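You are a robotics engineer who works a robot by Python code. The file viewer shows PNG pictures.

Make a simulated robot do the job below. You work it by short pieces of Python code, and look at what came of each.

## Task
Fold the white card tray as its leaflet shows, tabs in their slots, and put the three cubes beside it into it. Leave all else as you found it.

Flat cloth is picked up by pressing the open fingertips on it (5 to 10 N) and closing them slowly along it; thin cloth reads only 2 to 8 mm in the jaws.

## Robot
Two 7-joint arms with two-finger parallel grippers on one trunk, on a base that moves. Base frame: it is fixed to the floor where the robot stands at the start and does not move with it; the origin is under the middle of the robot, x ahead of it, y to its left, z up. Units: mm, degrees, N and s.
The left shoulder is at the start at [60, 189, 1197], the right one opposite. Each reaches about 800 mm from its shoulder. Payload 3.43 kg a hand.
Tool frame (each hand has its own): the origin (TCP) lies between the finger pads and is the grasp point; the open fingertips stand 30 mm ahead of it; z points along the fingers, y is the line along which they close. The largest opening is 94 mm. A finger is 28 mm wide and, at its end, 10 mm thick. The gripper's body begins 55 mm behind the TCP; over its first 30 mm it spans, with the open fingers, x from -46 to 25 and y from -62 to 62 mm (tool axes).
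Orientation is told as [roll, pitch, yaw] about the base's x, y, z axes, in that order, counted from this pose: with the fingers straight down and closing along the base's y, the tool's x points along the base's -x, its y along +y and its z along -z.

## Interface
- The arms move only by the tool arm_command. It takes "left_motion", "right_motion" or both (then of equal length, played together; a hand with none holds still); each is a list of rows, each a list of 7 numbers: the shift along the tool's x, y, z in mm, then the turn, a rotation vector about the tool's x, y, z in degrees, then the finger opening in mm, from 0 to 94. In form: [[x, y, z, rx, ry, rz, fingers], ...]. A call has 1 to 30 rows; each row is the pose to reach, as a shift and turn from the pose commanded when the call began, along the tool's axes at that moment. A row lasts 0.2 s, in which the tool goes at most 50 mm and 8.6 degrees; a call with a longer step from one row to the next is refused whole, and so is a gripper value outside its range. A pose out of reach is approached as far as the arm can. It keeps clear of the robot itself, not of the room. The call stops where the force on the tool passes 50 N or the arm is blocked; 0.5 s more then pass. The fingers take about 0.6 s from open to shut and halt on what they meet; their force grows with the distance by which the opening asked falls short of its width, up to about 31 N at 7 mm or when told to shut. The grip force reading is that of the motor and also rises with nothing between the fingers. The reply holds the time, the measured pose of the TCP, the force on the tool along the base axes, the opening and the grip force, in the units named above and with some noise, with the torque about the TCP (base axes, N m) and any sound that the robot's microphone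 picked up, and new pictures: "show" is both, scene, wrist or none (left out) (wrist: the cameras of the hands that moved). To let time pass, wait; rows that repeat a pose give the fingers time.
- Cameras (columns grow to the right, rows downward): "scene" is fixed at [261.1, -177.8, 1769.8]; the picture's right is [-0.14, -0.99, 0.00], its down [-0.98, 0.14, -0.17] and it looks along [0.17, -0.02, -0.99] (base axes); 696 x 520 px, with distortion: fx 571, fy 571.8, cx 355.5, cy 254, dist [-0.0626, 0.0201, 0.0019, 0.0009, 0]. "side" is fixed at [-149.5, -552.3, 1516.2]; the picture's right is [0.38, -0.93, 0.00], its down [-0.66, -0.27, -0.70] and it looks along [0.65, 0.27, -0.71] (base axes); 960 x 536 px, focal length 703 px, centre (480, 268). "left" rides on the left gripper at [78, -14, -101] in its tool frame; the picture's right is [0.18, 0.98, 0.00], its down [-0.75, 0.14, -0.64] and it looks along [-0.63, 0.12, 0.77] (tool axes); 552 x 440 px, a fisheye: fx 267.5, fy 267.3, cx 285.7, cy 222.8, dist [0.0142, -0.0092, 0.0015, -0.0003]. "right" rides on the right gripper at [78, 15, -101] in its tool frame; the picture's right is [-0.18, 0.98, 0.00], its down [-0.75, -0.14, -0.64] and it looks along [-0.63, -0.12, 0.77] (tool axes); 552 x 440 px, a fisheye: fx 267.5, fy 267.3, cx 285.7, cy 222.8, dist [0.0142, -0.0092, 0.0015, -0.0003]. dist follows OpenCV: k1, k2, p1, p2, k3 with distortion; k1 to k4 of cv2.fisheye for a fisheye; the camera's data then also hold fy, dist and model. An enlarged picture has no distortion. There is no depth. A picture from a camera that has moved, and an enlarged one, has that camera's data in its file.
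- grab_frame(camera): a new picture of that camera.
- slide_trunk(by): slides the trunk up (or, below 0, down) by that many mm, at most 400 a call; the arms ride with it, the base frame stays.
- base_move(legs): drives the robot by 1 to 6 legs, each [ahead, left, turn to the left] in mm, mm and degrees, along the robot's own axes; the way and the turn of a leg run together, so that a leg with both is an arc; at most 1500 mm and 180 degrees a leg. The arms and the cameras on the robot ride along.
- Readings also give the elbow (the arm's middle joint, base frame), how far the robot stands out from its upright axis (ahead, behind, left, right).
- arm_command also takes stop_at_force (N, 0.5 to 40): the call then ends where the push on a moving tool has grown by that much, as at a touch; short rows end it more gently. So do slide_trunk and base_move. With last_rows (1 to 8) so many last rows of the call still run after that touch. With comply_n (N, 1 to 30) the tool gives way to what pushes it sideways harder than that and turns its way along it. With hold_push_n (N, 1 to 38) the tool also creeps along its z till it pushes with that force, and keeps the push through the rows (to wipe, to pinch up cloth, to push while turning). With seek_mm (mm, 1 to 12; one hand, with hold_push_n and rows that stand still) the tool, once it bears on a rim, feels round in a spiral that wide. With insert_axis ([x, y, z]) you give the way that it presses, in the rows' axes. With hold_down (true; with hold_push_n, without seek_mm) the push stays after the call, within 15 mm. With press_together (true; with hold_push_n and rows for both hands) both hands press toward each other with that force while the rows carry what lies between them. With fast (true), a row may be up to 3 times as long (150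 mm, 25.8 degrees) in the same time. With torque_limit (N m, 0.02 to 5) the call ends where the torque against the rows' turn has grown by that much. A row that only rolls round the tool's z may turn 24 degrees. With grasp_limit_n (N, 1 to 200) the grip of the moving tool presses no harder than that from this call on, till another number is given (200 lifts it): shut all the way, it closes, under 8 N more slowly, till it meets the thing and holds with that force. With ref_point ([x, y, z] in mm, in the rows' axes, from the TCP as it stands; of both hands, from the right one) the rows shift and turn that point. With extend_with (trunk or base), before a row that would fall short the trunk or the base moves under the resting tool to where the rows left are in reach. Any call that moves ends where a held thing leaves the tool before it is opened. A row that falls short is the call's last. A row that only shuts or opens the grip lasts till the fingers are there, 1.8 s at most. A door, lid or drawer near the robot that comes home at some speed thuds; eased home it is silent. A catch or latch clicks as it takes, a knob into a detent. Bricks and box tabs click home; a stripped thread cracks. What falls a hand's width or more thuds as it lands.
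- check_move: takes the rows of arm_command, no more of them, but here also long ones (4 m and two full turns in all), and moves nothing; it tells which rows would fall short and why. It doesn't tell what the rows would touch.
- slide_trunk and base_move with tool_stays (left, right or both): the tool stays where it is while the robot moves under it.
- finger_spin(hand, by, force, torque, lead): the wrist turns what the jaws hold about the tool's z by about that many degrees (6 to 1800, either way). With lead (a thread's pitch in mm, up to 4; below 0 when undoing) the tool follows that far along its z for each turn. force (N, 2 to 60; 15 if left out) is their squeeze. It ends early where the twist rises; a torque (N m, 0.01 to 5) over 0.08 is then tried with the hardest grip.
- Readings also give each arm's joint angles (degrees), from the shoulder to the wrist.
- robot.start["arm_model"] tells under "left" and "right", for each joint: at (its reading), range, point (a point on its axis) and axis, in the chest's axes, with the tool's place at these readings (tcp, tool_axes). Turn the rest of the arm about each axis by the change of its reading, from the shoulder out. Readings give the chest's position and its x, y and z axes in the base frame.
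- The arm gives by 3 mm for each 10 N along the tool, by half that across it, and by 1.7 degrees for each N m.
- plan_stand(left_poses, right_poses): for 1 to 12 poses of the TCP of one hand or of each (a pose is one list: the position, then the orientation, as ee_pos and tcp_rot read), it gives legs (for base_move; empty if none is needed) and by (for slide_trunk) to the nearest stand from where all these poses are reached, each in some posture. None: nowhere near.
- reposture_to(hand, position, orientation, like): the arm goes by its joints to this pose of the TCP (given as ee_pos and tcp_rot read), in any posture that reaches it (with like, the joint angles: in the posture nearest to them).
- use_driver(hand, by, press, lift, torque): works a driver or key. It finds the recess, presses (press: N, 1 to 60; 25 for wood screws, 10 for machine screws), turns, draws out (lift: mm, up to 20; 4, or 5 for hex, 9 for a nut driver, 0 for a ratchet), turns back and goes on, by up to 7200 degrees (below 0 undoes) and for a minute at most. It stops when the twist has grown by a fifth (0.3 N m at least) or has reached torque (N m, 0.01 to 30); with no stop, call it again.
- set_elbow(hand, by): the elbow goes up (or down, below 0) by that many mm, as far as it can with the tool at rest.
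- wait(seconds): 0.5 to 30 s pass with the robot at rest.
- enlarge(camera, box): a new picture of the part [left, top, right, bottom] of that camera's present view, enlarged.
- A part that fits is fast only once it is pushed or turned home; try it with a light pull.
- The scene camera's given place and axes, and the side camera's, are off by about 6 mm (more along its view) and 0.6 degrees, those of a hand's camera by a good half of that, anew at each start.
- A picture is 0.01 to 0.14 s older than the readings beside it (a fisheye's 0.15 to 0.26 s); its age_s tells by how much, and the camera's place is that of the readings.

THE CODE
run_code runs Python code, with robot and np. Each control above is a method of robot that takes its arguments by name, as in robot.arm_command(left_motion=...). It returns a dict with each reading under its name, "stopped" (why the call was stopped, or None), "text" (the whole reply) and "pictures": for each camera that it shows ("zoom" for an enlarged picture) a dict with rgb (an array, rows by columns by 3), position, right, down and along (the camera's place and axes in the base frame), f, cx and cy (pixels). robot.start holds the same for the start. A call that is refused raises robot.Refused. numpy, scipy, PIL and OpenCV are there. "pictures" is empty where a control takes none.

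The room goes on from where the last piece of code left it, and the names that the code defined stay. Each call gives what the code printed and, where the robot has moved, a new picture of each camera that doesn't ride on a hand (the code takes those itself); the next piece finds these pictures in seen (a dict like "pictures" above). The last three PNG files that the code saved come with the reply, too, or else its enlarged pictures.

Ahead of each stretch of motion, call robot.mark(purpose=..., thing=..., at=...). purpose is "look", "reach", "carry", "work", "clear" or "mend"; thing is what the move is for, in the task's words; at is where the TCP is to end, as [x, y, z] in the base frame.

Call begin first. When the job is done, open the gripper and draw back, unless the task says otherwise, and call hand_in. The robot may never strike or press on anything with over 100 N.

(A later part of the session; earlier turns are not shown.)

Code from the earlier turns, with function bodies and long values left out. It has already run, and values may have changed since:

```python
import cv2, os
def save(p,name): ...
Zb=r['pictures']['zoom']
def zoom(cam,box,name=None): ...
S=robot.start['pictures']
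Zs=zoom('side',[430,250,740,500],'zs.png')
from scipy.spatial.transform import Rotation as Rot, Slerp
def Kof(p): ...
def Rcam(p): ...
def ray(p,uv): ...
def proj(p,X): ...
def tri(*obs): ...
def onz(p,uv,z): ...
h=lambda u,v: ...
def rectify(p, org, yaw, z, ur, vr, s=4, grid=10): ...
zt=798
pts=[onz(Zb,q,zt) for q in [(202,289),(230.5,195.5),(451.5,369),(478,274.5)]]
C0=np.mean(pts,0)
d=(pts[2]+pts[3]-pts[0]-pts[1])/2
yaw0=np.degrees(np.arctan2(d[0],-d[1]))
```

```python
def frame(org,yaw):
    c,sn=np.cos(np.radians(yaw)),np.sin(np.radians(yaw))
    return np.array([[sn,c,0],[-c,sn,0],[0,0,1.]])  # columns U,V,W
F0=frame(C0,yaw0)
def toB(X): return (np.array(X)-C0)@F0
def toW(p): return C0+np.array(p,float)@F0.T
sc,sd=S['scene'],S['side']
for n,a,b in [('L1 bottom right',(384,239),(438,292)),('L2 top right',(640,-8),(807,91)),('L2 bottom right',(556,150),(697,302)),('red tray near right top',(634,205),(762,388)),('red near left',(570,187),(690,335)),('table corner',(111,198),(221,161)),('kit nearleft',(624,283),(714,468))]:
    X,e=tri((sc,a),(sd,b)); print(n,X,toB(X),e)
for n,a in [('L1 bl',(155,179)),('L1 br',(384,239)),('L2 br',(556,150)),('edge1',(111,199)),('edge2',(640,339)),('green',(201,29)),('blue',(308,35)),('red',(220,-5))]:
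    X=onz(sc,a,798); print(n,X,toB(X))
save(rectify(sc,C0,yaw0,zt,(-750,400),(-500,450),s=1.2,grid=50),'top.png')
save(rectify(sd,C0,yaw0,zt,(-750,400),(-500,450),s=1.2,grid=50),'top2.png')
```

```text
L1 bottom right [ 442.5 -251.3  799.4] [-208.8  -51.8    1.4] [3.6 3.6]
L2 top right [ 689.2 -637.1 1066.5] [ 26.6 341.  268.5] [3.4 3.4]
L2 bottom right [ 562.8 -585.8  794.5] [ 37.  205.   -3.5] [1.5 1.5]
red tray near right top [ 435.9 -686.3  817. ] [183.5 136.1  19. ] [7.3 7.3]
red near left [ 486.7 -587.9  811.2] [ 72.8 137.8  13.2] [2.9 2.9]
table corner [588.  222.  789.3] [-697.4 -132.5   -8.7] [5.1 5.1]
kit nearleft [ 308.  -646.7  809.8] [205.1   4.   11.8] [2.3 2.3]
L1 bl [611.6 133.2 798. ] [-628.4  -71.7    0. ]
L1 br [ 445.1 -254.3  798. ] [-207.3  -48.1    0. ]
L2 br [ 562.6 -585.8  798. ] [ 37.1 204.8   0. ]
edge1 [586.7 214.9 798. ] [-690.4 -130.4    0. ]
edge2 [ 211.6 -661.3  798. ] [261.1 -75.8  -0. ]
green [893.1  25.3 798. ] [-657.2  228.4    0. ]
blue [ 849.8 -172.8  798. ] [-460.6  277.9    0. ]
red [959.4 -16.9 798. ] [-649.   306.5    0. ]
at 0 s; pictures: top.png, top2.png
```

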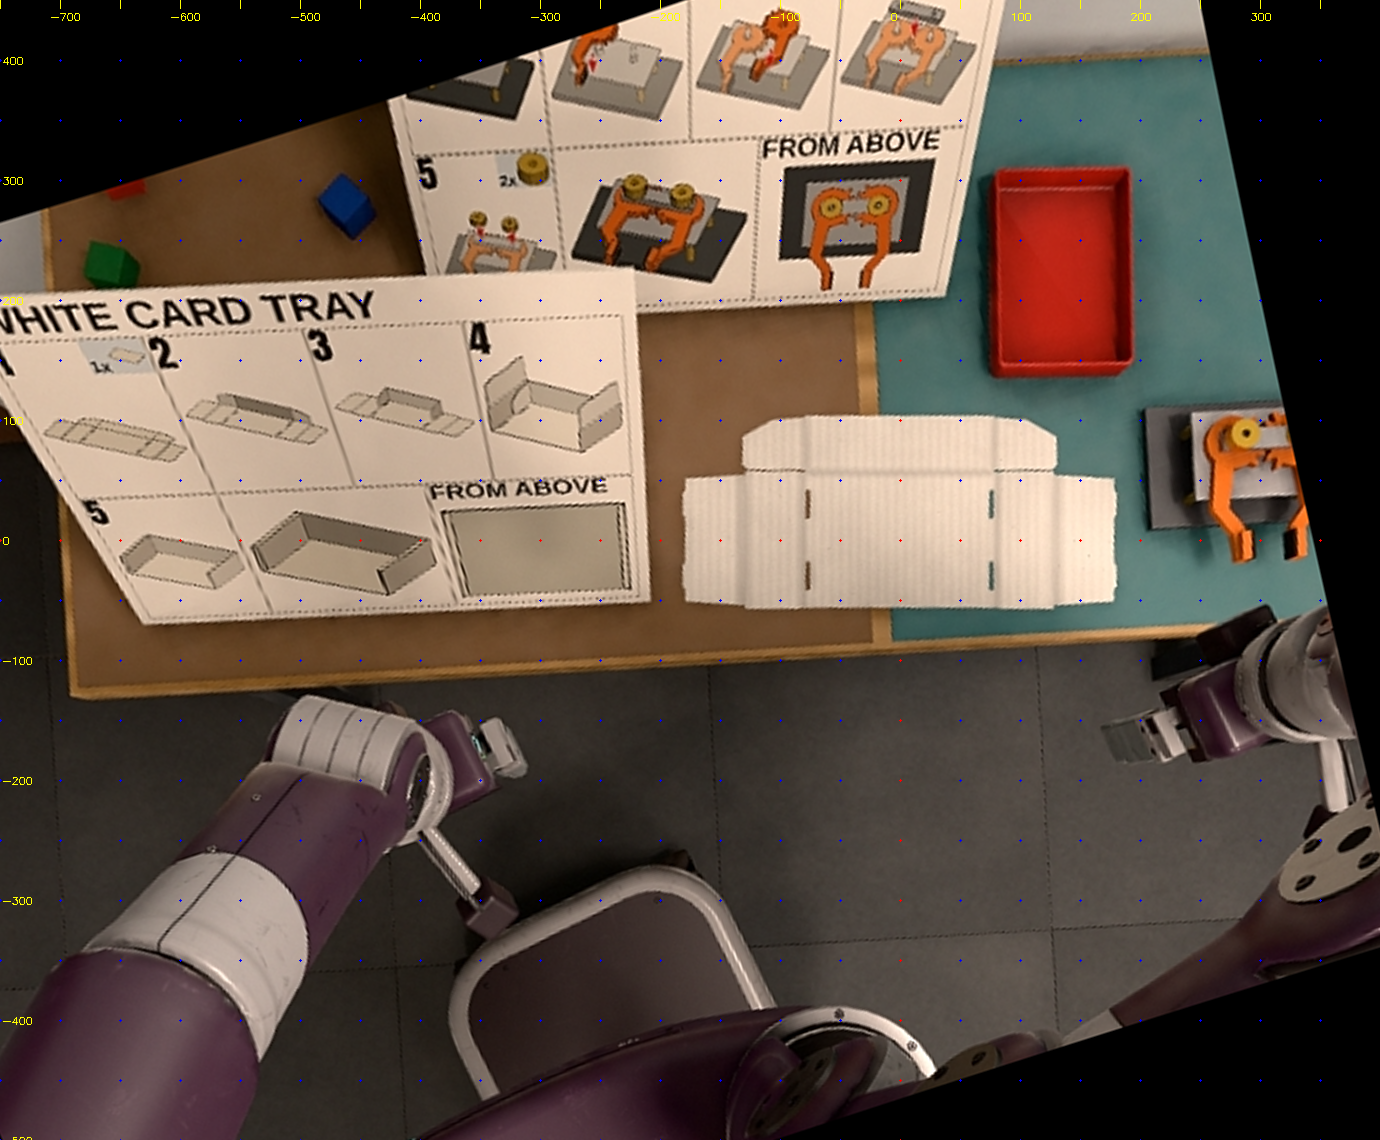

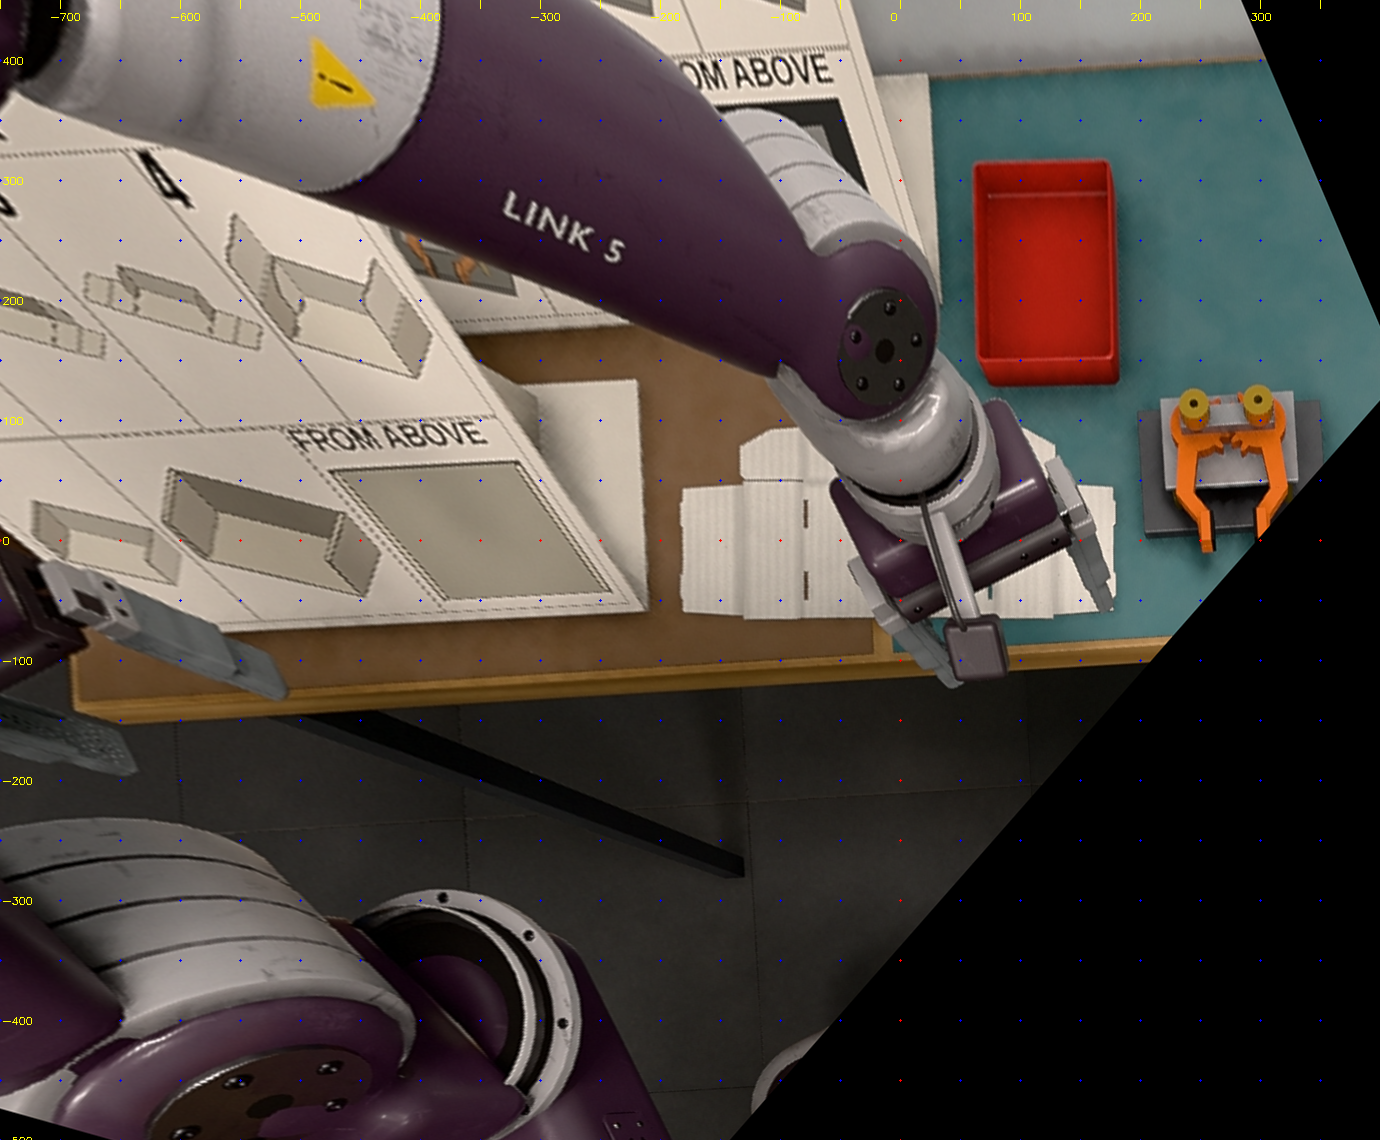

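```python
from scipy.optimize import least_squares
AM=robot.start['arm_model']
R0=np.diag([-1.,1,-1])
def rpy2R(r): return Rot.from_euler('xyz',r,degrees=True).as_matrix()@R0
def R2rpy(R): return Rot.from_matrix(R@R0.T).as_euler('xyz',degrees=True)
def fk(hand,q):
    m=AM[hand]; R=np.eye(3); t=np.zeros(3); P=[]
    for i in range(7):
        p=np.array(m['point'][i]); a=np.array(m['axis'][i]); a=a/np.linalg.norm(a)
        P.append(R@p+t)
        Ri=Rot.from_rotvec(a*np.radians(q[i]-m['at'][i])).as_matrix()
        t=R@(p-Ri@p)+t; R=R@Ri
    return R@np.array(m['tcp'])+t, R@np.array(m['tool_axes']).T, np.array(P)
def ik(hand,p,R,q0,w=0.02):
    lo,hi=np.array(AM[hand]['range']).T
    def f(q):
        a,B,_=fk(hand,q)
        return np.r_[a-p,np.degrees(Rot.from_matrix(B@R.T).as_rotvec())*3,w*(q-q0)]
    s=least_squares(f,np.clip(q0,lo+1.1,hi-1.1),bounds=(lo+1,hi-1))
    return s.x,np.linalg.norm(s.fun[:3]),np.linalg.norm(s.fun[3:6])/3
# tool orientation in the blank frame: yaw about vertical, then lean (rotvec in blank frame)
RB0=np.array([[0,-1,0],[-1,0,0],[0,0,-1.]])  # columns: tool x=-v, y=-u, z=-w
def RB(yaw,ru=0,rv=0,az=0):
    return Rot.from_euler('z',az,degrees=True).as_matrix()@Rot.from_rotvec(np.radians([ru,rv,0])).as_matrix()@Rot.from_euler('z',yaw,degrees=True).as_matrix()@RB0
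def chestT(u0,v0,zc,hd=0):
    Rc=Rot.from_euler('z',90+hd,degrees=True).as_matrix(); return np.array([u0,v0,zc]),Rc
def solveB(hand,tip,R,st,q0):
    o,Rc=st; p=np.array(tip,float)-30*R[:,2]
    q,e1,e2=ik(hand,Rc.T@(p-o),Rc.T@R,np.array(q0,float)); P=fk(hand,q)[2]@Rc.T+o
    return q,e1,e2,P
print(toB(sc['position']),toB(sd['position']),toB([0,0,1197]))
best=0
for j3 in range(-25,95,5):
    for j4 in range(3,147,5):
        P=fk('right',[0,60,j3,j4,0,30,0])[2]; d=np.linalg.norm(P[5]-P[1])
        if d>best: best=d;bq=(j3,j4)
print(best,bq)
for u0,v0,zc in [(0,-460,399),(30,-460,399),(0,-500,399)]:
    st=chestT(u0,v0,zc); print('stand',u0,v0,zc)
    for az in (0,-20,-40):
        q,e1,e2,P=solveB('left',(0,-10,10),RB(0,ru=52,az=az),st,AM['left']['at']); print(' L',az,q,round(e1),round(e2),P[3],P[5])
    for tip,yaw in [((0,70,0),90),((134,0,0),180),((-134,0,0),180),((-110,90,10),180),((50,0,110),180)]:
        q,e1,e2,P=solveB('right',tip,RB(yaw),st,[-20,27,13,108,0,31,-yaw*.8]); print(' R',tip,yaw,q,round(e1),round(e2),P[3],P[5])
```

```text
[-193.8 -246.9  971.8] [ 324.4 -447.6  718.2] [-236.6 -559.9  399. ]
593.8716078988426 (-10, 18)
stand 0 -460 399
 L 0 [-42.8  62.3  32.1  96.3  38.2 -60.1   8.2] 0 0 [  10.4 -183.6  427. ] [   0.  -195.2  154.7]
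 L -20 [-30.4  56.1  44.2  93.4   9.  -65.5   2.6] 0 0 [ -48.3 -157.9  425.7] [ -63.3 -184.   154.7]
 L -40 [-16.   55.   45.8  90.8 -21.1 -62.7  -5.4] 0 0 [-113.8 -132.2  426.7] [-119.  -151.9  154.7]
 R (0, 70, 0) 90 [-21.7  76.    4.3  62.7   0.2  36.9 -68.5] 0 0 [  69.9 -106.8  430.5] [  0.1  70.  235. ]
 R (134, 0, 0) 180 [  -7.8   63.7    7.6   94.5   -1.2   14.3 -171. ] 0 0 [145.6 -99.9 488.5] [132.5  -0.3 235. ]
 R (-134, 0, 0) 180 [ -38.7   77.6    3.3   60.4    0.2   38.6 -141.4] 0 0 [ -11.7 -153.2  424.6] [-134.   -0.  235.]
 R (-110, 90, 10) 180 [ -31.2   95.6  -12.2   40.6    0.1   54.  -148.9] 3 2 [  21.2 -127.3  367.9] [-104.7   81.2  245.2]
 R (50, 0, 110) 180 [ -18.8   44.8   13.3   93.7    0.2   28.2 -161.3] 0 0 [ 100.8 -150.2  566.9] [ 50.  -0. 345.]
stand 30 -460 399
 L 0 [-38.   60.1  36.6  97.   33.  -63.2   9.3] 0 0 [  18.3 -171.3  425.7] [   0.  -195.2  154.7]
 L -20 [-24.2  54.5  47.6  93.6   3.6 -67.6   1.1] 0 0 [ -47.5 -147.9  424.6] [ -63.3 -184.   154.7]
 L -40 [ -9.5  54.6  46.7  91.4 -26.6 -63.1  -7.3] 0 0 [-115.2 -126.4  426.2] [-119.  -151.9  154.7]
 R (0, 70, 0) 90 [-24.7  78.9   2.5  58.7   0.2  40.  -65.4] 0 0 [  83.6 -112.1  420. ] [  0.1  70.  235. ]
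 R (134, 0, 0) 180 [ -11.7   59.3   17.1   87.     0.3   16.5 -168.6] 0 0 [ 155.9 -108.1  484.4] [134.  -0. 235.]
 R (-134, 0, 0) 180 [ -41.2   82.8    0.    53.     0.1   44.1 -138.9] 0 0 [   6.3 -160.6  405.1] [-134.   -0.  235.]
 R (-110, 90, 10) 180 [ -33.7   97.4  -12.3   36.7    0.1   54.  -146.4] 8 4 [  40.1 -135.7  358.4] [-97.4  71.  245.5]
 R (50, 0, 110) 180 [ -22.6   46.5   12.2   91.3    0.2   30.  -157.6] 0 0 [ 113.1 -152.8  561.9] [ 50.  -0. 345.]
stand 0 -500 399
 L 0 [-37.8  64.3  28.2  92.6  35.7 -56.    3.6] 0 0 [  -6.9 -203.7  427.2] [   0.  -195.2  154.6]
 L -20 [-26.4  58.5  38.9  90.2   5.9 -59.6   0.9] 0 0 [ -62.9 -182.5  427.4] [ -63.3 -184.   154.7]
 L -40 [-13.9  58.5  39.   87.8 -24.4 -56.8  -2.9] 0 0 [-121.7 -161.1  427.3] [-119.  -151.9  154.7]
 R (0, 70, 0) 90 [-20.1  86.5  -2.2  47.8   0.1  47.9 -70. ] 0 0 [  76.8 -140.4  390.6] [  0.1  70.  235. ]
 R (134, 0, 0) 180 [  -7.2   71.1   -1.1   88.3   -1.6   21.8 -171. ] 0 1 [ 147.4 -132.1  473.3] [131.2  -0.5 235. ]
 R (-134, 0, 0) 180 [ -36.1   86.9   -2.4   47.1    0.1   48.3 -144. ] 0 0 [  -1.6 -182.3  388.8] [-134.   -0.  235.]
 R (-110, 90, 10) 180 [ -29.2   99.4  -12.3   32.1    0.1   54.  -150.8] 14 7 [  32.  -164.2  347.3] [-91.4  56.8 245.8]
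 R (50, 0, 110) 180 [ -17.2   51.1    9.4   84.7    0.2   34.8 -162.9] 0 0 [ 103.8 -174.6  547.5] [ 50.  -0. 345.]
at 0 s; pictures: none, as the robot has not moved
```

```python
C0=np.array([393.0,-459.5,798.0]); yaw0=-26.3; F0=frame(C0,yaw0)
ST=dict(robot.start)
def upd(r):
    for k,v in r.items():
        if k not in('pictures','text'): ST[k]=v
    return r
def leg_to(xy,hd):
    x,y,h0=ST['robot x, y, heading']; th=np.radians(hd-h0); d=np.array(xy[:2])-[x,y]
    a=np.radians(h0)+th/2; k=1 if abs(th)<1e-4 else th/(2*np.sin(th/2))
    return [float(k*(d[0]*np.cos(a)+d[1]*np.sin(a))),float(k*(-d[0]*np.sin(a)+d[1]*np.cos(a))),float(hd-h0)]
tgt=toW([0,-450,0]); leg=leg_to(tgt,yaw0); print(tgt,leg)
robot.mark(purpose='reach',thing='white card tray',at=toW([-20,-20,30]).tolist())
r=upd(robot.base_move(legs=[leg])); print(r['text']); print(toB(list(ST['robot x, y, heading'][:2])+[798]))
```

```text
[ -10.4 -260.1  798. ] [43.336965063756345, -261.22824749003877, -26.5]
time_s: 2.4
left_ee_pos: [270.4, -458.6, 1019.8]
left_tcp_rot: [0.2, 0.1, -26.1]
left_wrist_force: [0.6, 0.9, -0.1]
left_torque: [-0.08, -0.01, 0.01]
left_grip_width: 94.0
left_grasp_force: 0.0
left_joint angles: [-40.1, 27.1, 13.1, 108.0, 0.0, 31.8, 40.1]
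left_elbow: [202.2, -301.1, 1435.8]
right_ee_pos: [-93.4, -811.2, 1008.6]
right_tcp_rot: [0.2, 0.2, -26.0]
right_wrist_force: [0.5, 0.3, 0.5]
right_torque: [0.02, -0.01, 0.01]
right_grip_width: 93.9
right_grasp_force: 0.1
right_joint angles: [71.6, 18.5, 28.3, 102.7, -0.1, 30.5, -71.5]
right_elbow: [-72.6, -643.9, 1430.7]
trunk travel left (down, up): [-769.0, 221.0]
robot x, y, heading: [-12.7, -260.4, -26.1]
stands out: [401.0, 251.0, 278.0, 592.0]
chest position: [-16.8, -261.3, 1196.8]
chest axes: [[0.8983, -0.4394, -0.0007], [0.4394, 0.8983, 0.0029], [-0.0006, -0.0029, 1.0]]
[   1.3 -451.9    0. ]
at 2 s; pictures: scene, side
```

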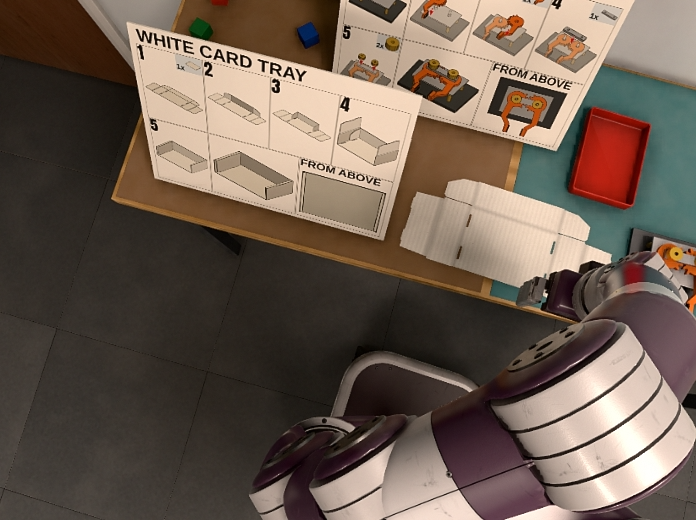

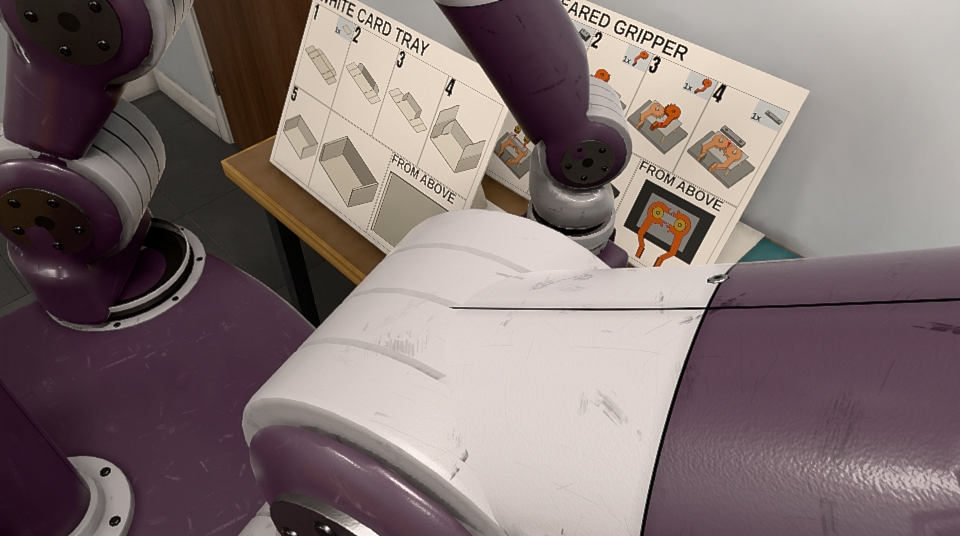

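```python
def poseB(hand):
    R=F0.T@rpy2R(ST[hand+'_tcp_rot']); p=toB(ST[hand+'_ee_pos'])
    return p+30*R[:,2],R,ST[hand+'_grip_width']      # fingertip centre, axes, opening
def forceB(hand): return np.array(ST[hand+'_wrist_force'])@F0
def tcpW(tip,R): return toW(np.array(tip,float)-30*R[:,2]).tolist()
def rows_of(hand,poses,ref=None):
    t0,Ra,_=ref if ref is not None else poseB(hand); p0=t0-30*Ra[:,2]; out=[]
    for t,R,g in poses:
        p=np.array(t,float)-30*R[:,2]
        out.append([float(x) for x in np.r_[Ra.T@(p-p0),np.degrees(Rot.from_matrix(Ra.T@R).as_rotvec()),np.clip(g,0,94)]])
    return out
from scipy.interpolate import PchipInterpolator
def path(way,n=None,v=42,w=7.6,ease=True):
    # smooth path through way points (tip,R,g), first is the start
    T=np.array([np.array(a[0],float) for a in way]); Rs=Rot.from_matrix([a[1] for a in way]); G=np.array([a[2] for a in way],float)
    seg=[max(np.linalg.norm(T[i+1]-T[i])/v,np.degrees((Rs[i].inv()*Rs[i+1]).magnitude())/w,abs(G[i+1]-G[i])/40,0.05) for i in range(len(way)-1)]
    s=np.r_[0,np.cumsum(seg)]; fT=PchipInterpolator(s,T); fR=Slerp(s,Rs)
    ss=np.linspace(0,s[-1],400); PP=fT(ss); RR=fR(ss); TC=PP-30*RR.as_matrix()[:,:,2]
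    c=np.r_[0,np.cumsum(np.maximum(np.maximum(np.linalg.norm(np.diff(TC,axis=0),axis=1)/v,np.degrees((RR[:-1].inv()*RR[1:]).magnitude())/w),np.maximum(np.abs(np.diff(np.interp(ss,s,G)))/40,1e-5)))]
    if n is None: n=max(1,int(np.ceil(c[-1]+(1.0 if ease and c[-1]>1 else 0))))
    wt=np.ones(n)
    if ease and n>2: wt[0]=wt[-1]=0.5
    cs=np.cumsum(wt)/wt.sum()*c[-1]; si=np.clip(np.interp(cs,c,ss),0,s[-1])
    return [(fT(x),fR(x).as_matrix(),float(np.interp(x,s,G))) for x in si]
def show():
    for hnd in('left','right'):
        t,R,g=poseB(hnd)
        print(hnd,'tip',np.round(t,2).tolist(),'z',np.round(R[:,2],3).tolist(),'y',np.round(R[:,1],3).tolist(),'g',g,'gf',ST[hnd+'_grasp_force'],'F',forceB(hnd),'q',ST[hnd+'_joint angles'],'elb',toB(ST[hnd+'_elbow']))
def extra(r):
    return [l for l in r['text'].split('\n') if not l.startswith(('left_','right_','chest','stands','robot x','trunk travel','time_s'))]
def go(L=None,R=None,refL=None,refR=None,quiet=False,**kw):
    a={}
    if L is not None: a['left_motion']=rows_of('left',L,refL)
    if R is not None: a['right_motion']=rows_of('right',R,refR)
    r=upd(robot.arm_command(**a,**kw))
    if r['stopped'] or extra(r): print('t',r['time_s'],'stopped:',r['stopped'],extra(r))
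    if not quiet: show()
    return r
def chk(L=None,R=None):
    a={}
    if L is not None: a['left_motion']=rows_of('left',L)
    if R is not None: a['right_motion']=rows_of('right',R)
    print(robot.check_move(**a)['text'])
def grab(cam,name=None,k=2):
    r=robot.grab_frame(camera=cam); p=r['pictures'][cam]
    if name: save(cv2.resize(p['rgb'],None,fx=k,fy=k,interpolation=cv2.INTER_CUBIC),name)
    return p
r=robot.grab_frame(camera='left'); print(r.keys(), r['text'])
PL1=grab('left','lf.png')
save(rectify(PL1,C0,yaw0,798,(-200,200),(-100,130),s=3.5),'rect.png')
Zq=zoom('left',[150,135,242,210],'tip.png')
```

```text
dict_keys(['stopped', 'text', 'taken', 'pictures']) taken
at 2 s; pictures: lf.png, rect.png, tip.png
```

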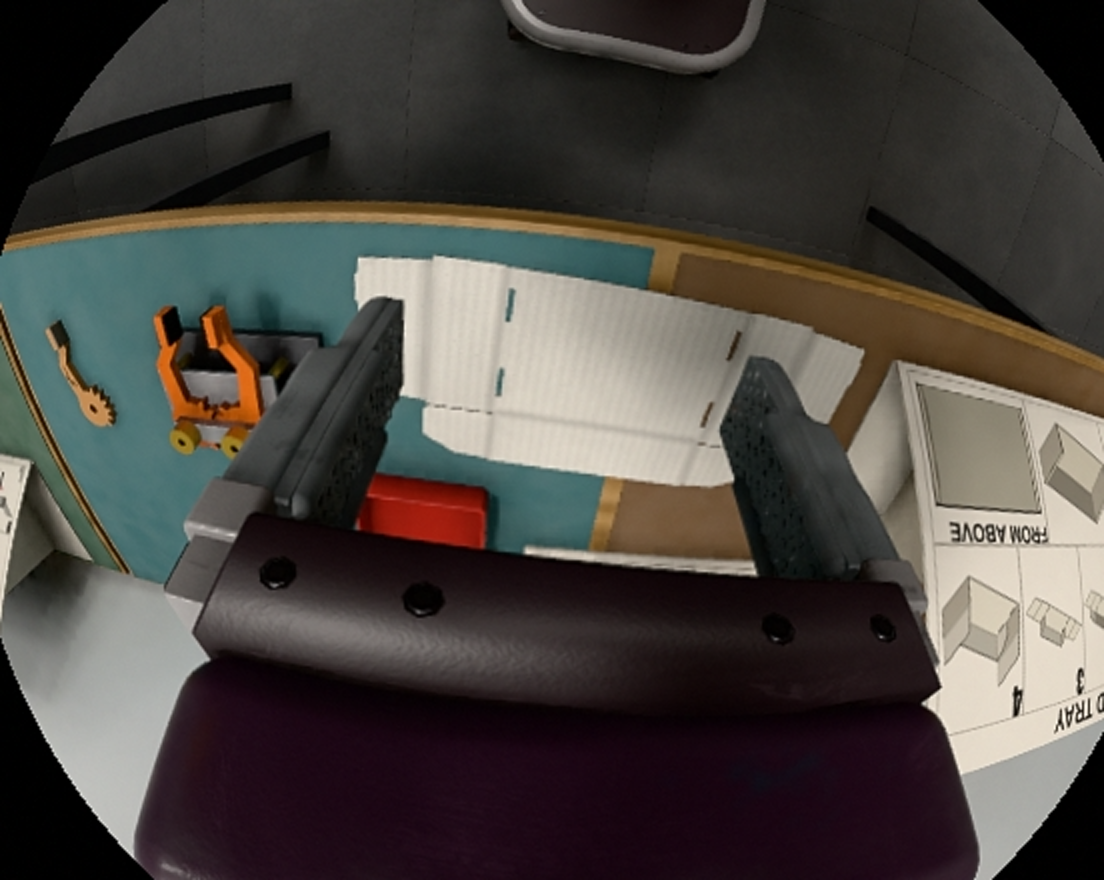

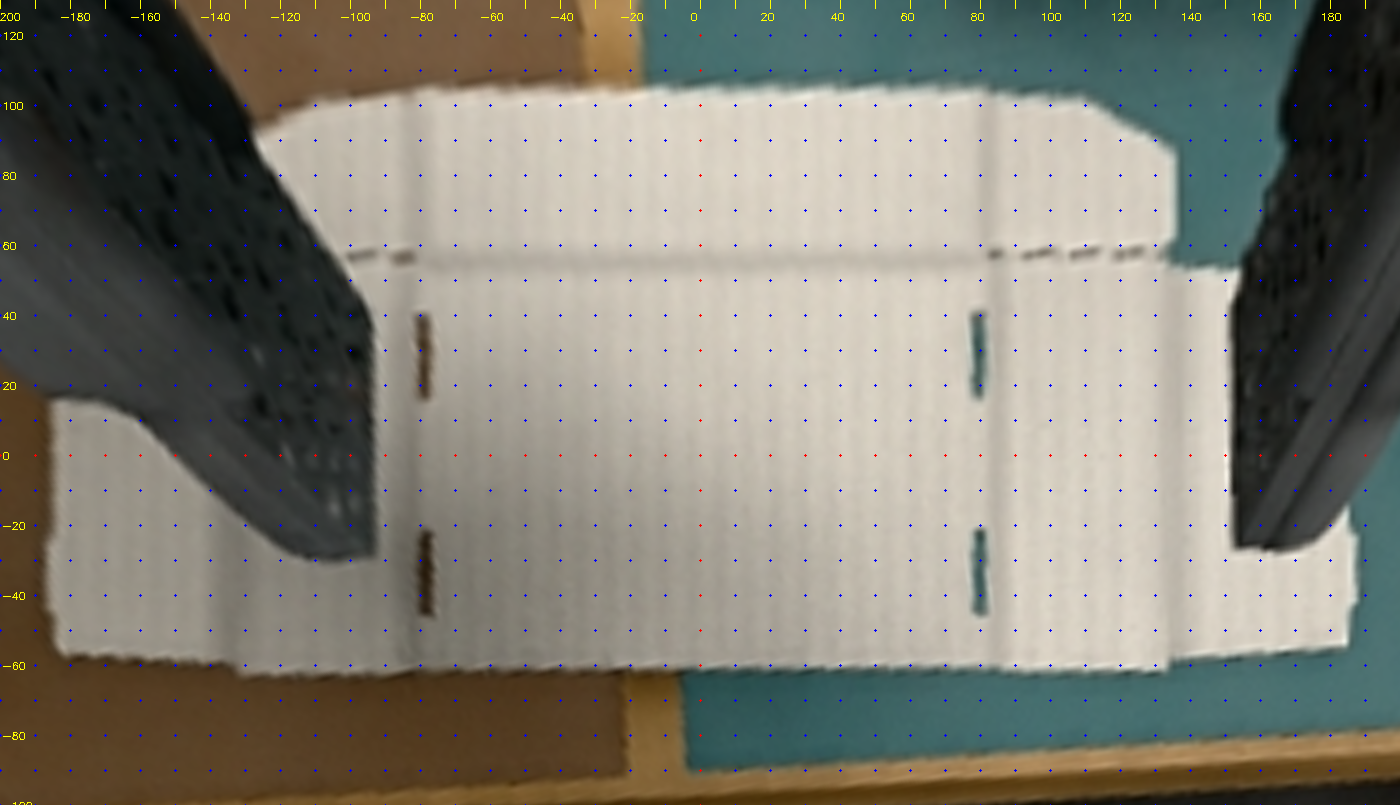

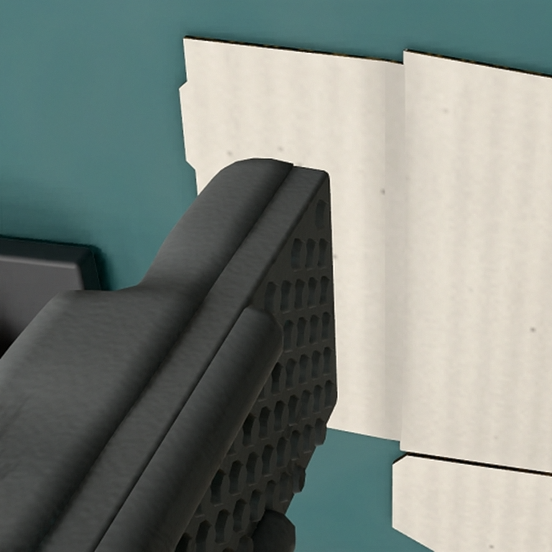

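```python
# half outline (right side) in units measured at z=798 from the scene camera
half=[(0,103.6),(79.2,103.6),(79.2,102),(106,100.3),(130.8,86.2),(130.8,62.5),(127,58.7),(128.6,57.2),(128.6,54.2),(178.7,51.1),(178.7,41),(180.7,39),(180.7,21),(178.7,19),(178.7,-19),(180.7,-21),(180.7,-39),(178.7,-41),(178.7,-51.1),(128.6,-54.2),(128.6,-57.2),(84,-57.2),(81.5,-56.3),(0,-56.3)]
poly=np.array(half+[(-a,b) for a,b in half[::-1][1:-1]])
def edge_samples():
    out=[]
    def add(P,sign,minl=12,step=5):
        for i in range(len(P)):
            a,b=P[i],P[(i+1)%len(P)]; L=np.linalg.norm(b-a)
            if L<minl: continue
            t=(b-a)/L; n=np.array([-t[1],t[0]])*sign
            for s in (np.arange(3,L-2.9,step) if L>8 else [L/2]): out.append(np.r_[a+t*s,n])
    add(poly,1)
    return np.array(out)
ES=edge_samples()
def blank_pts(x,P):  # x: cx,cy,z,yaw,scale
    return np.array([x[0],x[1],x[2]])+np.c_[np.array(P)*x[4],np.zeros(len(P))]@frame(None,x[3]).T
from scipy.ndimage import map_coordinates
def find_edges(p,A,B,rng=5):
    g=p['rgb'].astype(float).min(2); a=proj(p,A); b=proj(p,B); n=b-a; n/=np.linalg.norm(n,axis=1)[:,None]
    ts=np.arange(-rng,rng+.01,.25); out=[]
    for i in range(len(a)):
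        q=a[i]+ts[:,None]*n[i]
        if q.min()<1 or q[:,0].max()>g.shape[1]-2 or q[:,1].max()>g.shape[0]-2: continue
        v=map_coordinates(g,[q[:,1],q[:,0]],order=1); hi,lo=v[:4].mean(),v[-4:].mean()
        c=p['rgb'][int(q[-1,1]),int(q[-1,0])].astype(float)
        if hi<115 or hi-lo<60 or c.max()-c.min()<22: continue
        k=np.argmax(v<(hi+lo)/2); 
        if k==0: continue
        t=ts[k-1]+.25*(v[k-1]-(hi+lo)/2)/(v[k-1]-v[k]); out.append((i,*(a[i]+t*n[i])))
    return np.array(out)
def adj(p,e):
    q=dict(p); Rc=Rcam(p); q['position']=p['position']+Rc@e[:3]; Rn=Rc@Rot.from_rotvec(np.radians(e[3:6])).as_matrix()
    q['right'],q['down'],q['along']=Rn.T; return q
def edge_res(p,x,E):
    i=E[:,0].astype(int); P=ES[i,:2]; T=np.c_[-ES[i,3],ES[i,2]]
    a=proj(p,blank_pts(x,P)); t=proj(p,blank_pts(x,P+T))-a; t/=np.linalg.norm(t,axis=1)[:,None]
    d=E[:,1:]-a; return d[:,0]*t[:,1]-d[:,1]*t[:,0]
def fit_one(p,x0,rngs=(8,5,3)):
    x=np.array(x0,float)
    for rg in rngs:
        E=find_edges(p,blank_pts(x,ES[:,:2]),blank_pts(x,ES[:,:2]+ES[:,2:]),rg)
        s=least_squares(lambda y:edge_res(p,np.r_[y,x[4]],E),x[:4],loss='soft_l1',f_scale=.5); x[:4]=s.x
    return x,E,np.median(np.abs(s.fun))
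views=[('scene',Zb,[395.8,-461.3,798,-26.46,1]),('side',Zs,[388,-457,798,-26,1]),('left',S['left'],[393,-459,798,-26.3,1]),('right',S['right'],[393,-459,798,-26.3,1]),('left',PL1,[391,-459,808,-26.3,1])]
OB=[]
for n,p,x0 in views:
    x,E,m=fit_one(p,x0,(14,8,4) if n in('scene','side') else (6,4,3)); print(n,np.round(x,2).tolist(),len(E),round(m,2)); OB.append((n,p,E))
def BA(OB,zfix=None):
    names=['scene','side','left','right']; sg={'scene':[4,4,6,.4,.4,.4],'side':[4,4,6,.4,.4,.4],'left':[2,2,3,.25,.25,.25],'right':[2,2,3,.25,.25,.25]}
    def f(y):
        out=[]
        for n,p,E in OB:
            k=names.index(n); out.append(edge_res(adj(p,y[5+6*k:11+6*k]),y[:5],E)/1.0)
        out=[np.sign(o)*np.sqrt(2*.25*(np.sqrt(1+o*o/.25)-1)) for o in out]
        for k,n in enumerate(names): out.append(y[5+6*k:11+6*k]/sg[n])
        if zfix: out.append([(y[2]-zfix)/.3])
        return np.concatenate(out)
    s=least_squares(f,np.r_[393,-459,805,-26.3,1,np.zeros(24)],x_scale='jac')
    cov=np.linalg.inv(s.jac.T@s.jac)
    return s.x[:5],{n:s.x[5+6*k:11+6*k] for k,n in enumerate(names)},np.sqrt(np.diag(cov))[:5]
xb,CE,sdv=BA(OB); print(np.round(xb,3).tolist(),np.round(sdv,3).tolist()); print({k:np.round(v,2).tolist() for k,v in CE.items()})
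```

```text
scene [396.02, -461.46, 797.36, -26.45, 1.0] 167 0.09
side [388.05, -456.85, 800.0, -26.26, 1.0] 104 0.11
left [387.74, -458.45, 806.46, -26.07, 1.0] 107 0.07
right [386.7, -454.47, 803.27, -26.53, 1.0] 68 0.1
left [383.42, -457.93, 809.72, -26.07, 1.0] 126 0.11
[386.432, -457.298, 803.401, -26.324, 1.003] [2.099, 1.581, 2.39, 0.111, 0.003]
{'scene': [-1.63, 6.83, -11.8, -0.15, -0.12, -0.12], 'side': [0.06, 0.33, -6.03, 0.12, -0.03, 0.03], 'left': [2.74, -0.75, 4.24, 0.14, -0.28, 0.14], 'right': [-2.06, 0.36, -0.78, -0.02, -0.17, -0.1]}
at 2 s; pictures: none, as the robot has not moved
```

```python
C0=np.array([386.4,-457.3,802.0]); yaw0=-26.3; F0=frame(C0,yaw0)
def gboxes(hand,g):
    s=-1 if hand=='left' else 1; B=[]
    for k in(1,-1):
        y=sorted([k*g/2,k*(g/2+10)]); B.append(('tip',[-14,y[0],5],[14,y[1],30]))
        y=sorted([k*g/2,k*(g/2+16)]); B.append(('fing',[-15,y[0],-55],[15,y[1],5]))
    yy=max(52,g/2+15)
    B+= [('body',[-46,-yy,-85],[25,yy,-55]),('body2',[-46,-52,-120],[30,52,-85]),('flange',[-42,-42,-245],[42,42,-120]),('cam',[64,s*15-20,-130],[106,s*15+20,-86]),('camarm',[40,s*10-10,-145],[75,s*10+10,-110])]
    return [(n,np.array(a,float),np.array(b,float)) for n,a,b in B]
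def draw_grip(p,hand,pos,rot,g,im=None):
    im=p['rgb'].copy() if im is None else im; R=rpy2R(rot)
    for n,a,b in gboxes(hand,g):
        c=np.array([[(a,b)[i][0],(a,b)[j][1],(a,b)[k][2]] for i in(0,1) for j in(0,1) for k in(0,1)])@R.T+pos
        q=proj(p,c)
        for i in range(8):
            for d in(1,2,4):
                if not i&d: cv2.line(im,tuple(np.round(q[i]).astype(int)),tuple(np.round(q[i|d]).astype(int)),(0,255,0),1)
    return im
s0=robot.start
save(draw_grip(adj(Zs,CE['side']),'right',s0['right_ee_pos'],s0['right_tcp_rot'],94),'g1.png')
Zg=zoom('scene',[500,230,690,370])
save(draw_grip(adj(Zg,CE['scene']),'left',ST['left_ee_pos'],ST['left_tcp_rot'],94),'g2.png')
im=draw_grip(adj(sc,CE['scene']),'right',s0['right_ee_pos'],s0['right_tcp_rot'],94)
save(np.hstack([cv2.resize(a[310:460,560:696],None,fx=4,fy=4) for a in(im,sc['rgb'])]),'g3.png')
```

```text
at 2 s; pictures: g1.png, g2.png, g3.png
```

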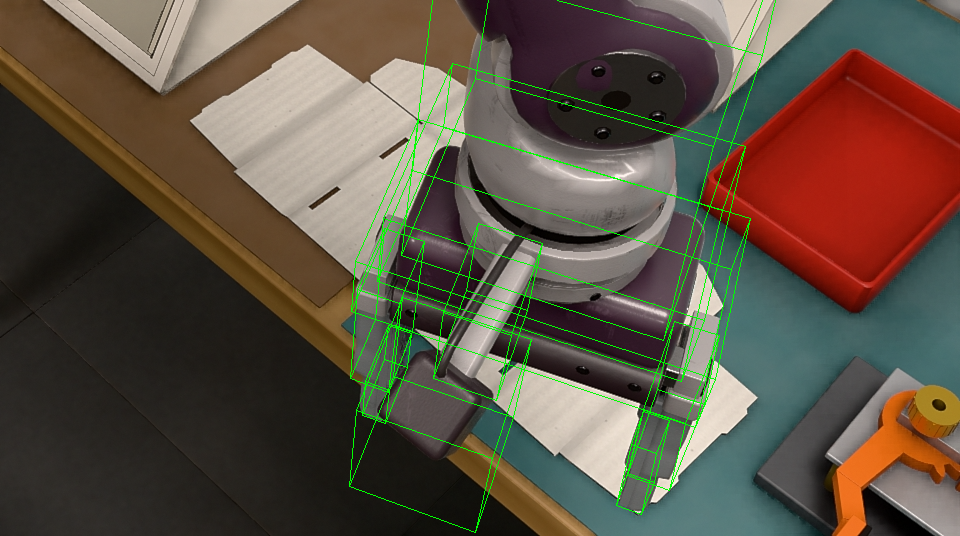

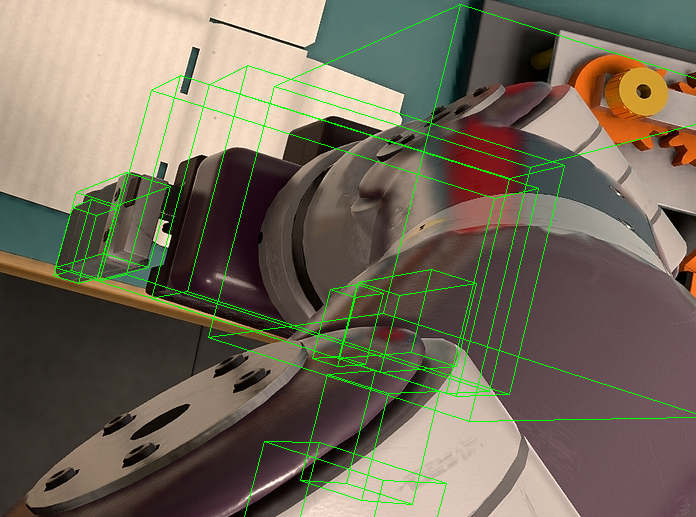

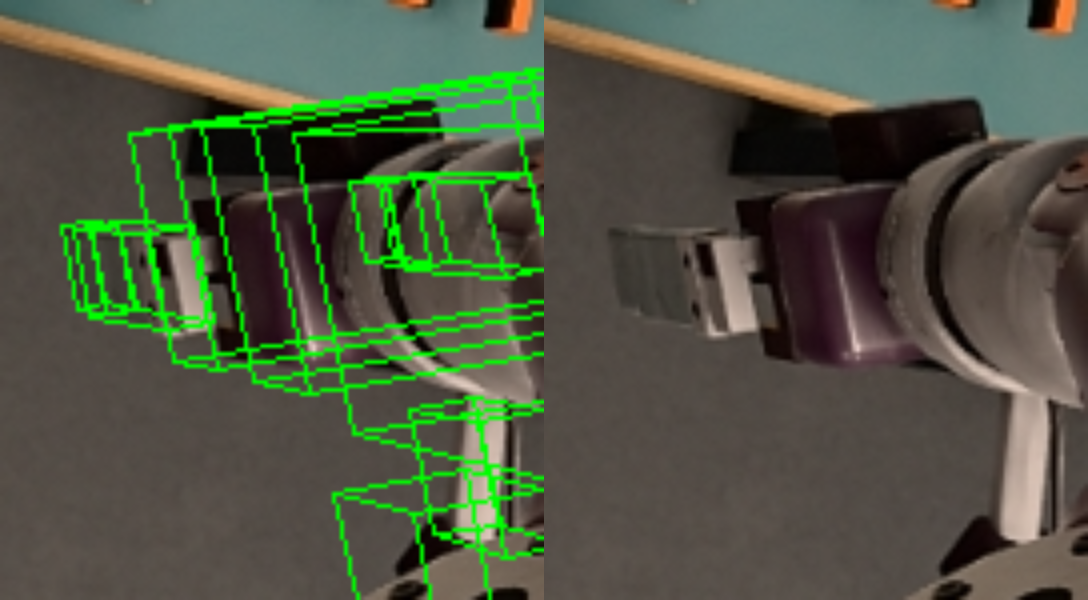

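```python
def gboxes(hand,g):
    s=-1 if hand=='left' else 1; B=[]
    for k in(1,-1):
        y=sorted([k*g/2,k*(g/2+10)]); B.append(('tip',[-14,y[0],5],[14,y[1],30]))
        y=sorted([k*g/2,k*(g/2+15)]); B.append(('fing',[-15,y[0],-68],[15,y[1],5]))
    B+= [('body',[-25,-50,-105],[25,50,-55]),('bump',[-46,-20,-115],[-25,20,-62]),('flange',[-36,-36,-245],[36,36,-105]),('cam',[66,s*15-17,-128],[104,s*15+17,-90]),('camarm',[36,s*10-8,-135],[75,s*10+8,-108])]
    return [(n,np.array(a,float),np.array(b,float)) for n,a,b in B]
def gpts(hand,pose,step=6):
    t,R,g=pose; P=[];N=[]
    for n,a,b in gboxes(hand,g):
        ax=[np.linspace(a[i],b[i],max(2,int((b[i]-a[i])/step)+1)) for i in range(3)]
        G=np.stack(np.meshgrid(*ax,indexing='ij'),-1).reshape(-1,3)
        G=G[(np.isclose(G,a)|np.isclose(G,b)).any(1)]; P.append(G); N+=[n]*len(G)
    return (np.vstack(P)-[0,0,30])@R.T+np.array(t,float),N
def gdist(hand,pose,P):
    t,R,g=pose; Q=(P-np.array(t,float))@R+[0,0,30]; best=(1e9,'',0)
    for n,a,b in gboxes(hand,g):
        d=np.linalg.norm(np.maximum(0,np.maximum(a-Q,Q-b)),axis=1); i=d.argmin()
        if d[i]<best[0]: best=(d[i],n,i)
    return best
def hh(pl,pr):
    P,N=gpts('left',pl); d,n,i=gdist('right',pr,P); return round(d),N[i],n
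def quad(a,b,c,step=8):
    a,b,c=map(lambda x:np.array(x,float),(a,b,c))
    s=np.linspace(0,1,int(np.linalg.norm(b-a)/step)+2); t=np.linspace(0,1,int(np.linalg.norm(c-a)/step)+2)
    return (a+s[:,None,None]*(b-a)+t[None,:,None]*(c-a)).reshape(-1,3)
OBS={'L1':np.vstack([quad((-207,-49,0),(-628,-72,0),(-215,88,272)),quad((-207,-49,4),(-628,-72,4),(-217,140,4))]),'L2':quad((37,205,0),(-383,182,0),(29,342,272)),
 'red':quad((72,135,30),(188,135,30),(72,300,30)),'kit':np.vstack([quad((203,8,12),(350,8,12),(203,110,12)),quad((230,-15,60),(340,-15,60),(230,100,60))])}
def env(hand,pose): return {k:(round(gdist(hand,pose,P)[0]),gdist(hand,pose,P)[1]) for k,P in OBS.items()}
WP={'back0':((25,88,0),RB(90),36),'back1':((25,25,25),RB(90),30),'earL0':((-112,72,12),RB(90),0),'earL1':((-85,10,12),RB(90),0),'earR1':((80,15,12),RB(0),0),'side0':((136,0,0),RB(0),94),'side1':((58,0,35),RB(0),50),'roll':((70,5,8),RB(0),28),'roll2':((62,5,52),RB(0),28)}
st=chestT(-1,-447,395)
for tilt,az,tip in [(55,-30,(-14,-10)),(60,-30,(-14,-14)),(65,-30,(-14,-12)),(60,-20,(-14,-14)),(60,-40,(-14,-14))]:
    pl=((*tip,1.5+14*np.sin(np.radians(tilt))),RB(0,ru=tilt,az=az),0)
    q,e1,e2,P=solveB('left',pl[0],pl[1],st,AM['left']['at'])
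    print(tilt,az,q,P[3],P[5]); print('   ',{k:hh(pl,w) for k,w in WP.items()})
for k in('earL0','earL1'):
    q,e1,e2,P=solveB('right',WP[k][0],WP[k][1],st,[-20,27,13,108,0,31,-70]); print(q,e1,e2,P[3],P[4],P[5])
```

```text
55 -30 [-21.1  53.2  51.5  92.2  -7.7 -71.7  -2.8] [ -94.2 -134.2  416.7] [-110.2 -176.7  147.7]
    {'back0': (60, 'tip', 'fing'), 'back1': (15, 'tip', 'tip'), 'earL0': (57, 'body', 'body'), 'earL1': (5, 'bump', 'body'), 'earR1': (67, 'body', 'cam'), 'side0': (75, 'tip', 'fing'), 'side1': (27, 'tip', 'tip'), 'roll': (43, 'tip', 'fing'), 'roll2': (48, 'tip', 'tip')}
60 -30 [-21.   55.8  54.2  89.5  -7.9 -79.1  -3.1] [ -95.7 -137.   397.8] [-115.7 -190.3  131.1]
    {'back0': (65, 'tip', 'fing'), 'back1': (18, 'tip', 'tip'), 'earL0': (67, 'body', 'body'), 'earL1': (13, 'bump', 'body'), 'earR1': (69, 'tip', 'fing'), 'side0': (76, 'tip', 'fing'), 'side1': (27, 'tip', 'tip'), 'roll': (44, 'tip', 'fing'), 'roll2': (48, 'tip', 'tip')}
65 -30 [-20.4  59.4  55.1  86.1  -8.7 -85.3  -3.5] [ -99.1 -137.8  379. ] [-120.5 -196.5  113.5]
    {'back0': (64, 'tip', 'fing'), 'back1': (18, 'tip', 'tip'), 'earL0': (71, 'body', 'body'), 'earL1': (18, 'bump', 'body'), 'earR1': (69, 'tip', 'fing'), 'side0': (76, 'tip', 'fing'), 'side1': (27, 'tip', 'tip'), 'roll': (44, 'tip', 'fing'), 'roll2': (48, 'tip', 'tip')}
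60 -20 [-30.6  57.3  51.5  91.3   9.3 -79.8   3.6] [ -53.1 -153.1  397.1] [ -83.6 -205.3  131.1]
    {'back0': (66, 'tip', 'fing'), 'back1': (17, 'tip', 'tip'), 'earL0': (79, 'body', 'body'), 'earL1': (22, 'bump', 'body'), 'earR1': (63, 'body', 'cam'), 'side0': (76, 'tip', 'fing'), 'side1': (27, 'tip', 'tip'), 'roll': (44, 'tip', 'fing'), 'roll2': (48, 'tip', 'tip')}
60 -40 [-12.1  56.3  52.5  88.7 -24.7 -75.7  -8.4] [-135.1 -122.7  399.6] [-144.8 -169.9  131.1]
    {'back0': (63, 'tip', 'fing'), 'back1': (20, 'tip', 'tip'), 'earL0': (54, 'body', 'body'), 'earL1': (5, 'bump', 'body'), 'earR1': (69, 'tip', 'fing'), 'side0': (76, 'tip', 'fing'), 'side1': (27, 'tip', 'tip'), 'roll': (44, 'tip', 'fing'), 'roll2': (48, 'tip', 'tip')}
[-32.9  84.7  -2.3  48.3   0.1  49.3 -57.1] 0.025909242764044212 0.010613932609121614 [  11.7 -119.2  397.1] [-36.2 -45.1 367. ] [-111.9   72.   247. ]
[-34.3  68.1   8.1  72.1   0.2  31.6 -55.9] 0.00856649065510778 0.00338477946361712 [  11.2 -131.9  459.1] [-30.8 -69.9 403.6] [-84.9  10.  247. ]
at 2 s; pictures: none, as the robot has not moved
```

```python
RH_L=RB(0,ru=62,az=-33); HL=np.array([-14,-12,1.5+14*np.sin(np.radians(62))])
Rback=RB(90,ru=-2)
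print(Rback, 'far finger dz', (Rback@[0,-40,0]))
pl=(HL,RH_L,0)
print([hh(pl,((28,v,z),Rback,80)) for v,z in[(66,0),(40,40),(0,28),(-10,22)]])
print(env('right',((28,72,0),Rback,80)))
wl=[poseB('left'),((5,-50,95),RB(0,ru=42,az=-25),20),(HL+[0,0,20],RH_L,0)]
wr=[poseB('right'),((230,-60,165),RB(50),80),((55,55,95),RB(82,ru=-2),80),((28,72,20),Rback,80)]
pr_=path(wr,v=46); n=len(pr_); pl_=path(wl,n=n-3); pl_+= [pl_[-1]]*3
print(n,[hh(a,b)[0] for a,b in zip(pl_,pr_)])
print([min(v[0] for v in env('right',b).values()) for b in pr_])
chk(pl_,pr_)
```

```text
[[ 1. -0.  0.]
 [-0. -1. -0.]
 [ 0.  0. -1.]] far finger dz [ 0.  40.  -1.4]
[(28, 'tip', 'fing'), (22, 'tip', 'tip'), (25, 'fing', 'tip'), (29, 'fing', 'tip')]
{'L1': (196, 'bump'), 'L2': (79, 'fing'), 'red': (30, 'fing'), 'kit': (115, 'cam')}
16 [364, 334, 305, 276, 247, 217, 188, 163, 142, 127, 116, 106, 85, 55, 37, 33]
[286, 255, 228, 203, 166, 135, 118, 108, 104, 97, 100, 116, 90, 59, 30, 33]
left hand would fall short: row 9, 10, 11, 12, 13, 14, 15, 16 (row 9: joint 3, 5, 7 at its end (1 is at the shoulder); short by 10.0 mm and 3.0 degrees; another posture of the arm reaches the last pose; with extend_with the robot looks for a place from which the rows are in reach)
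at 2 s; pictures: scene, side
```

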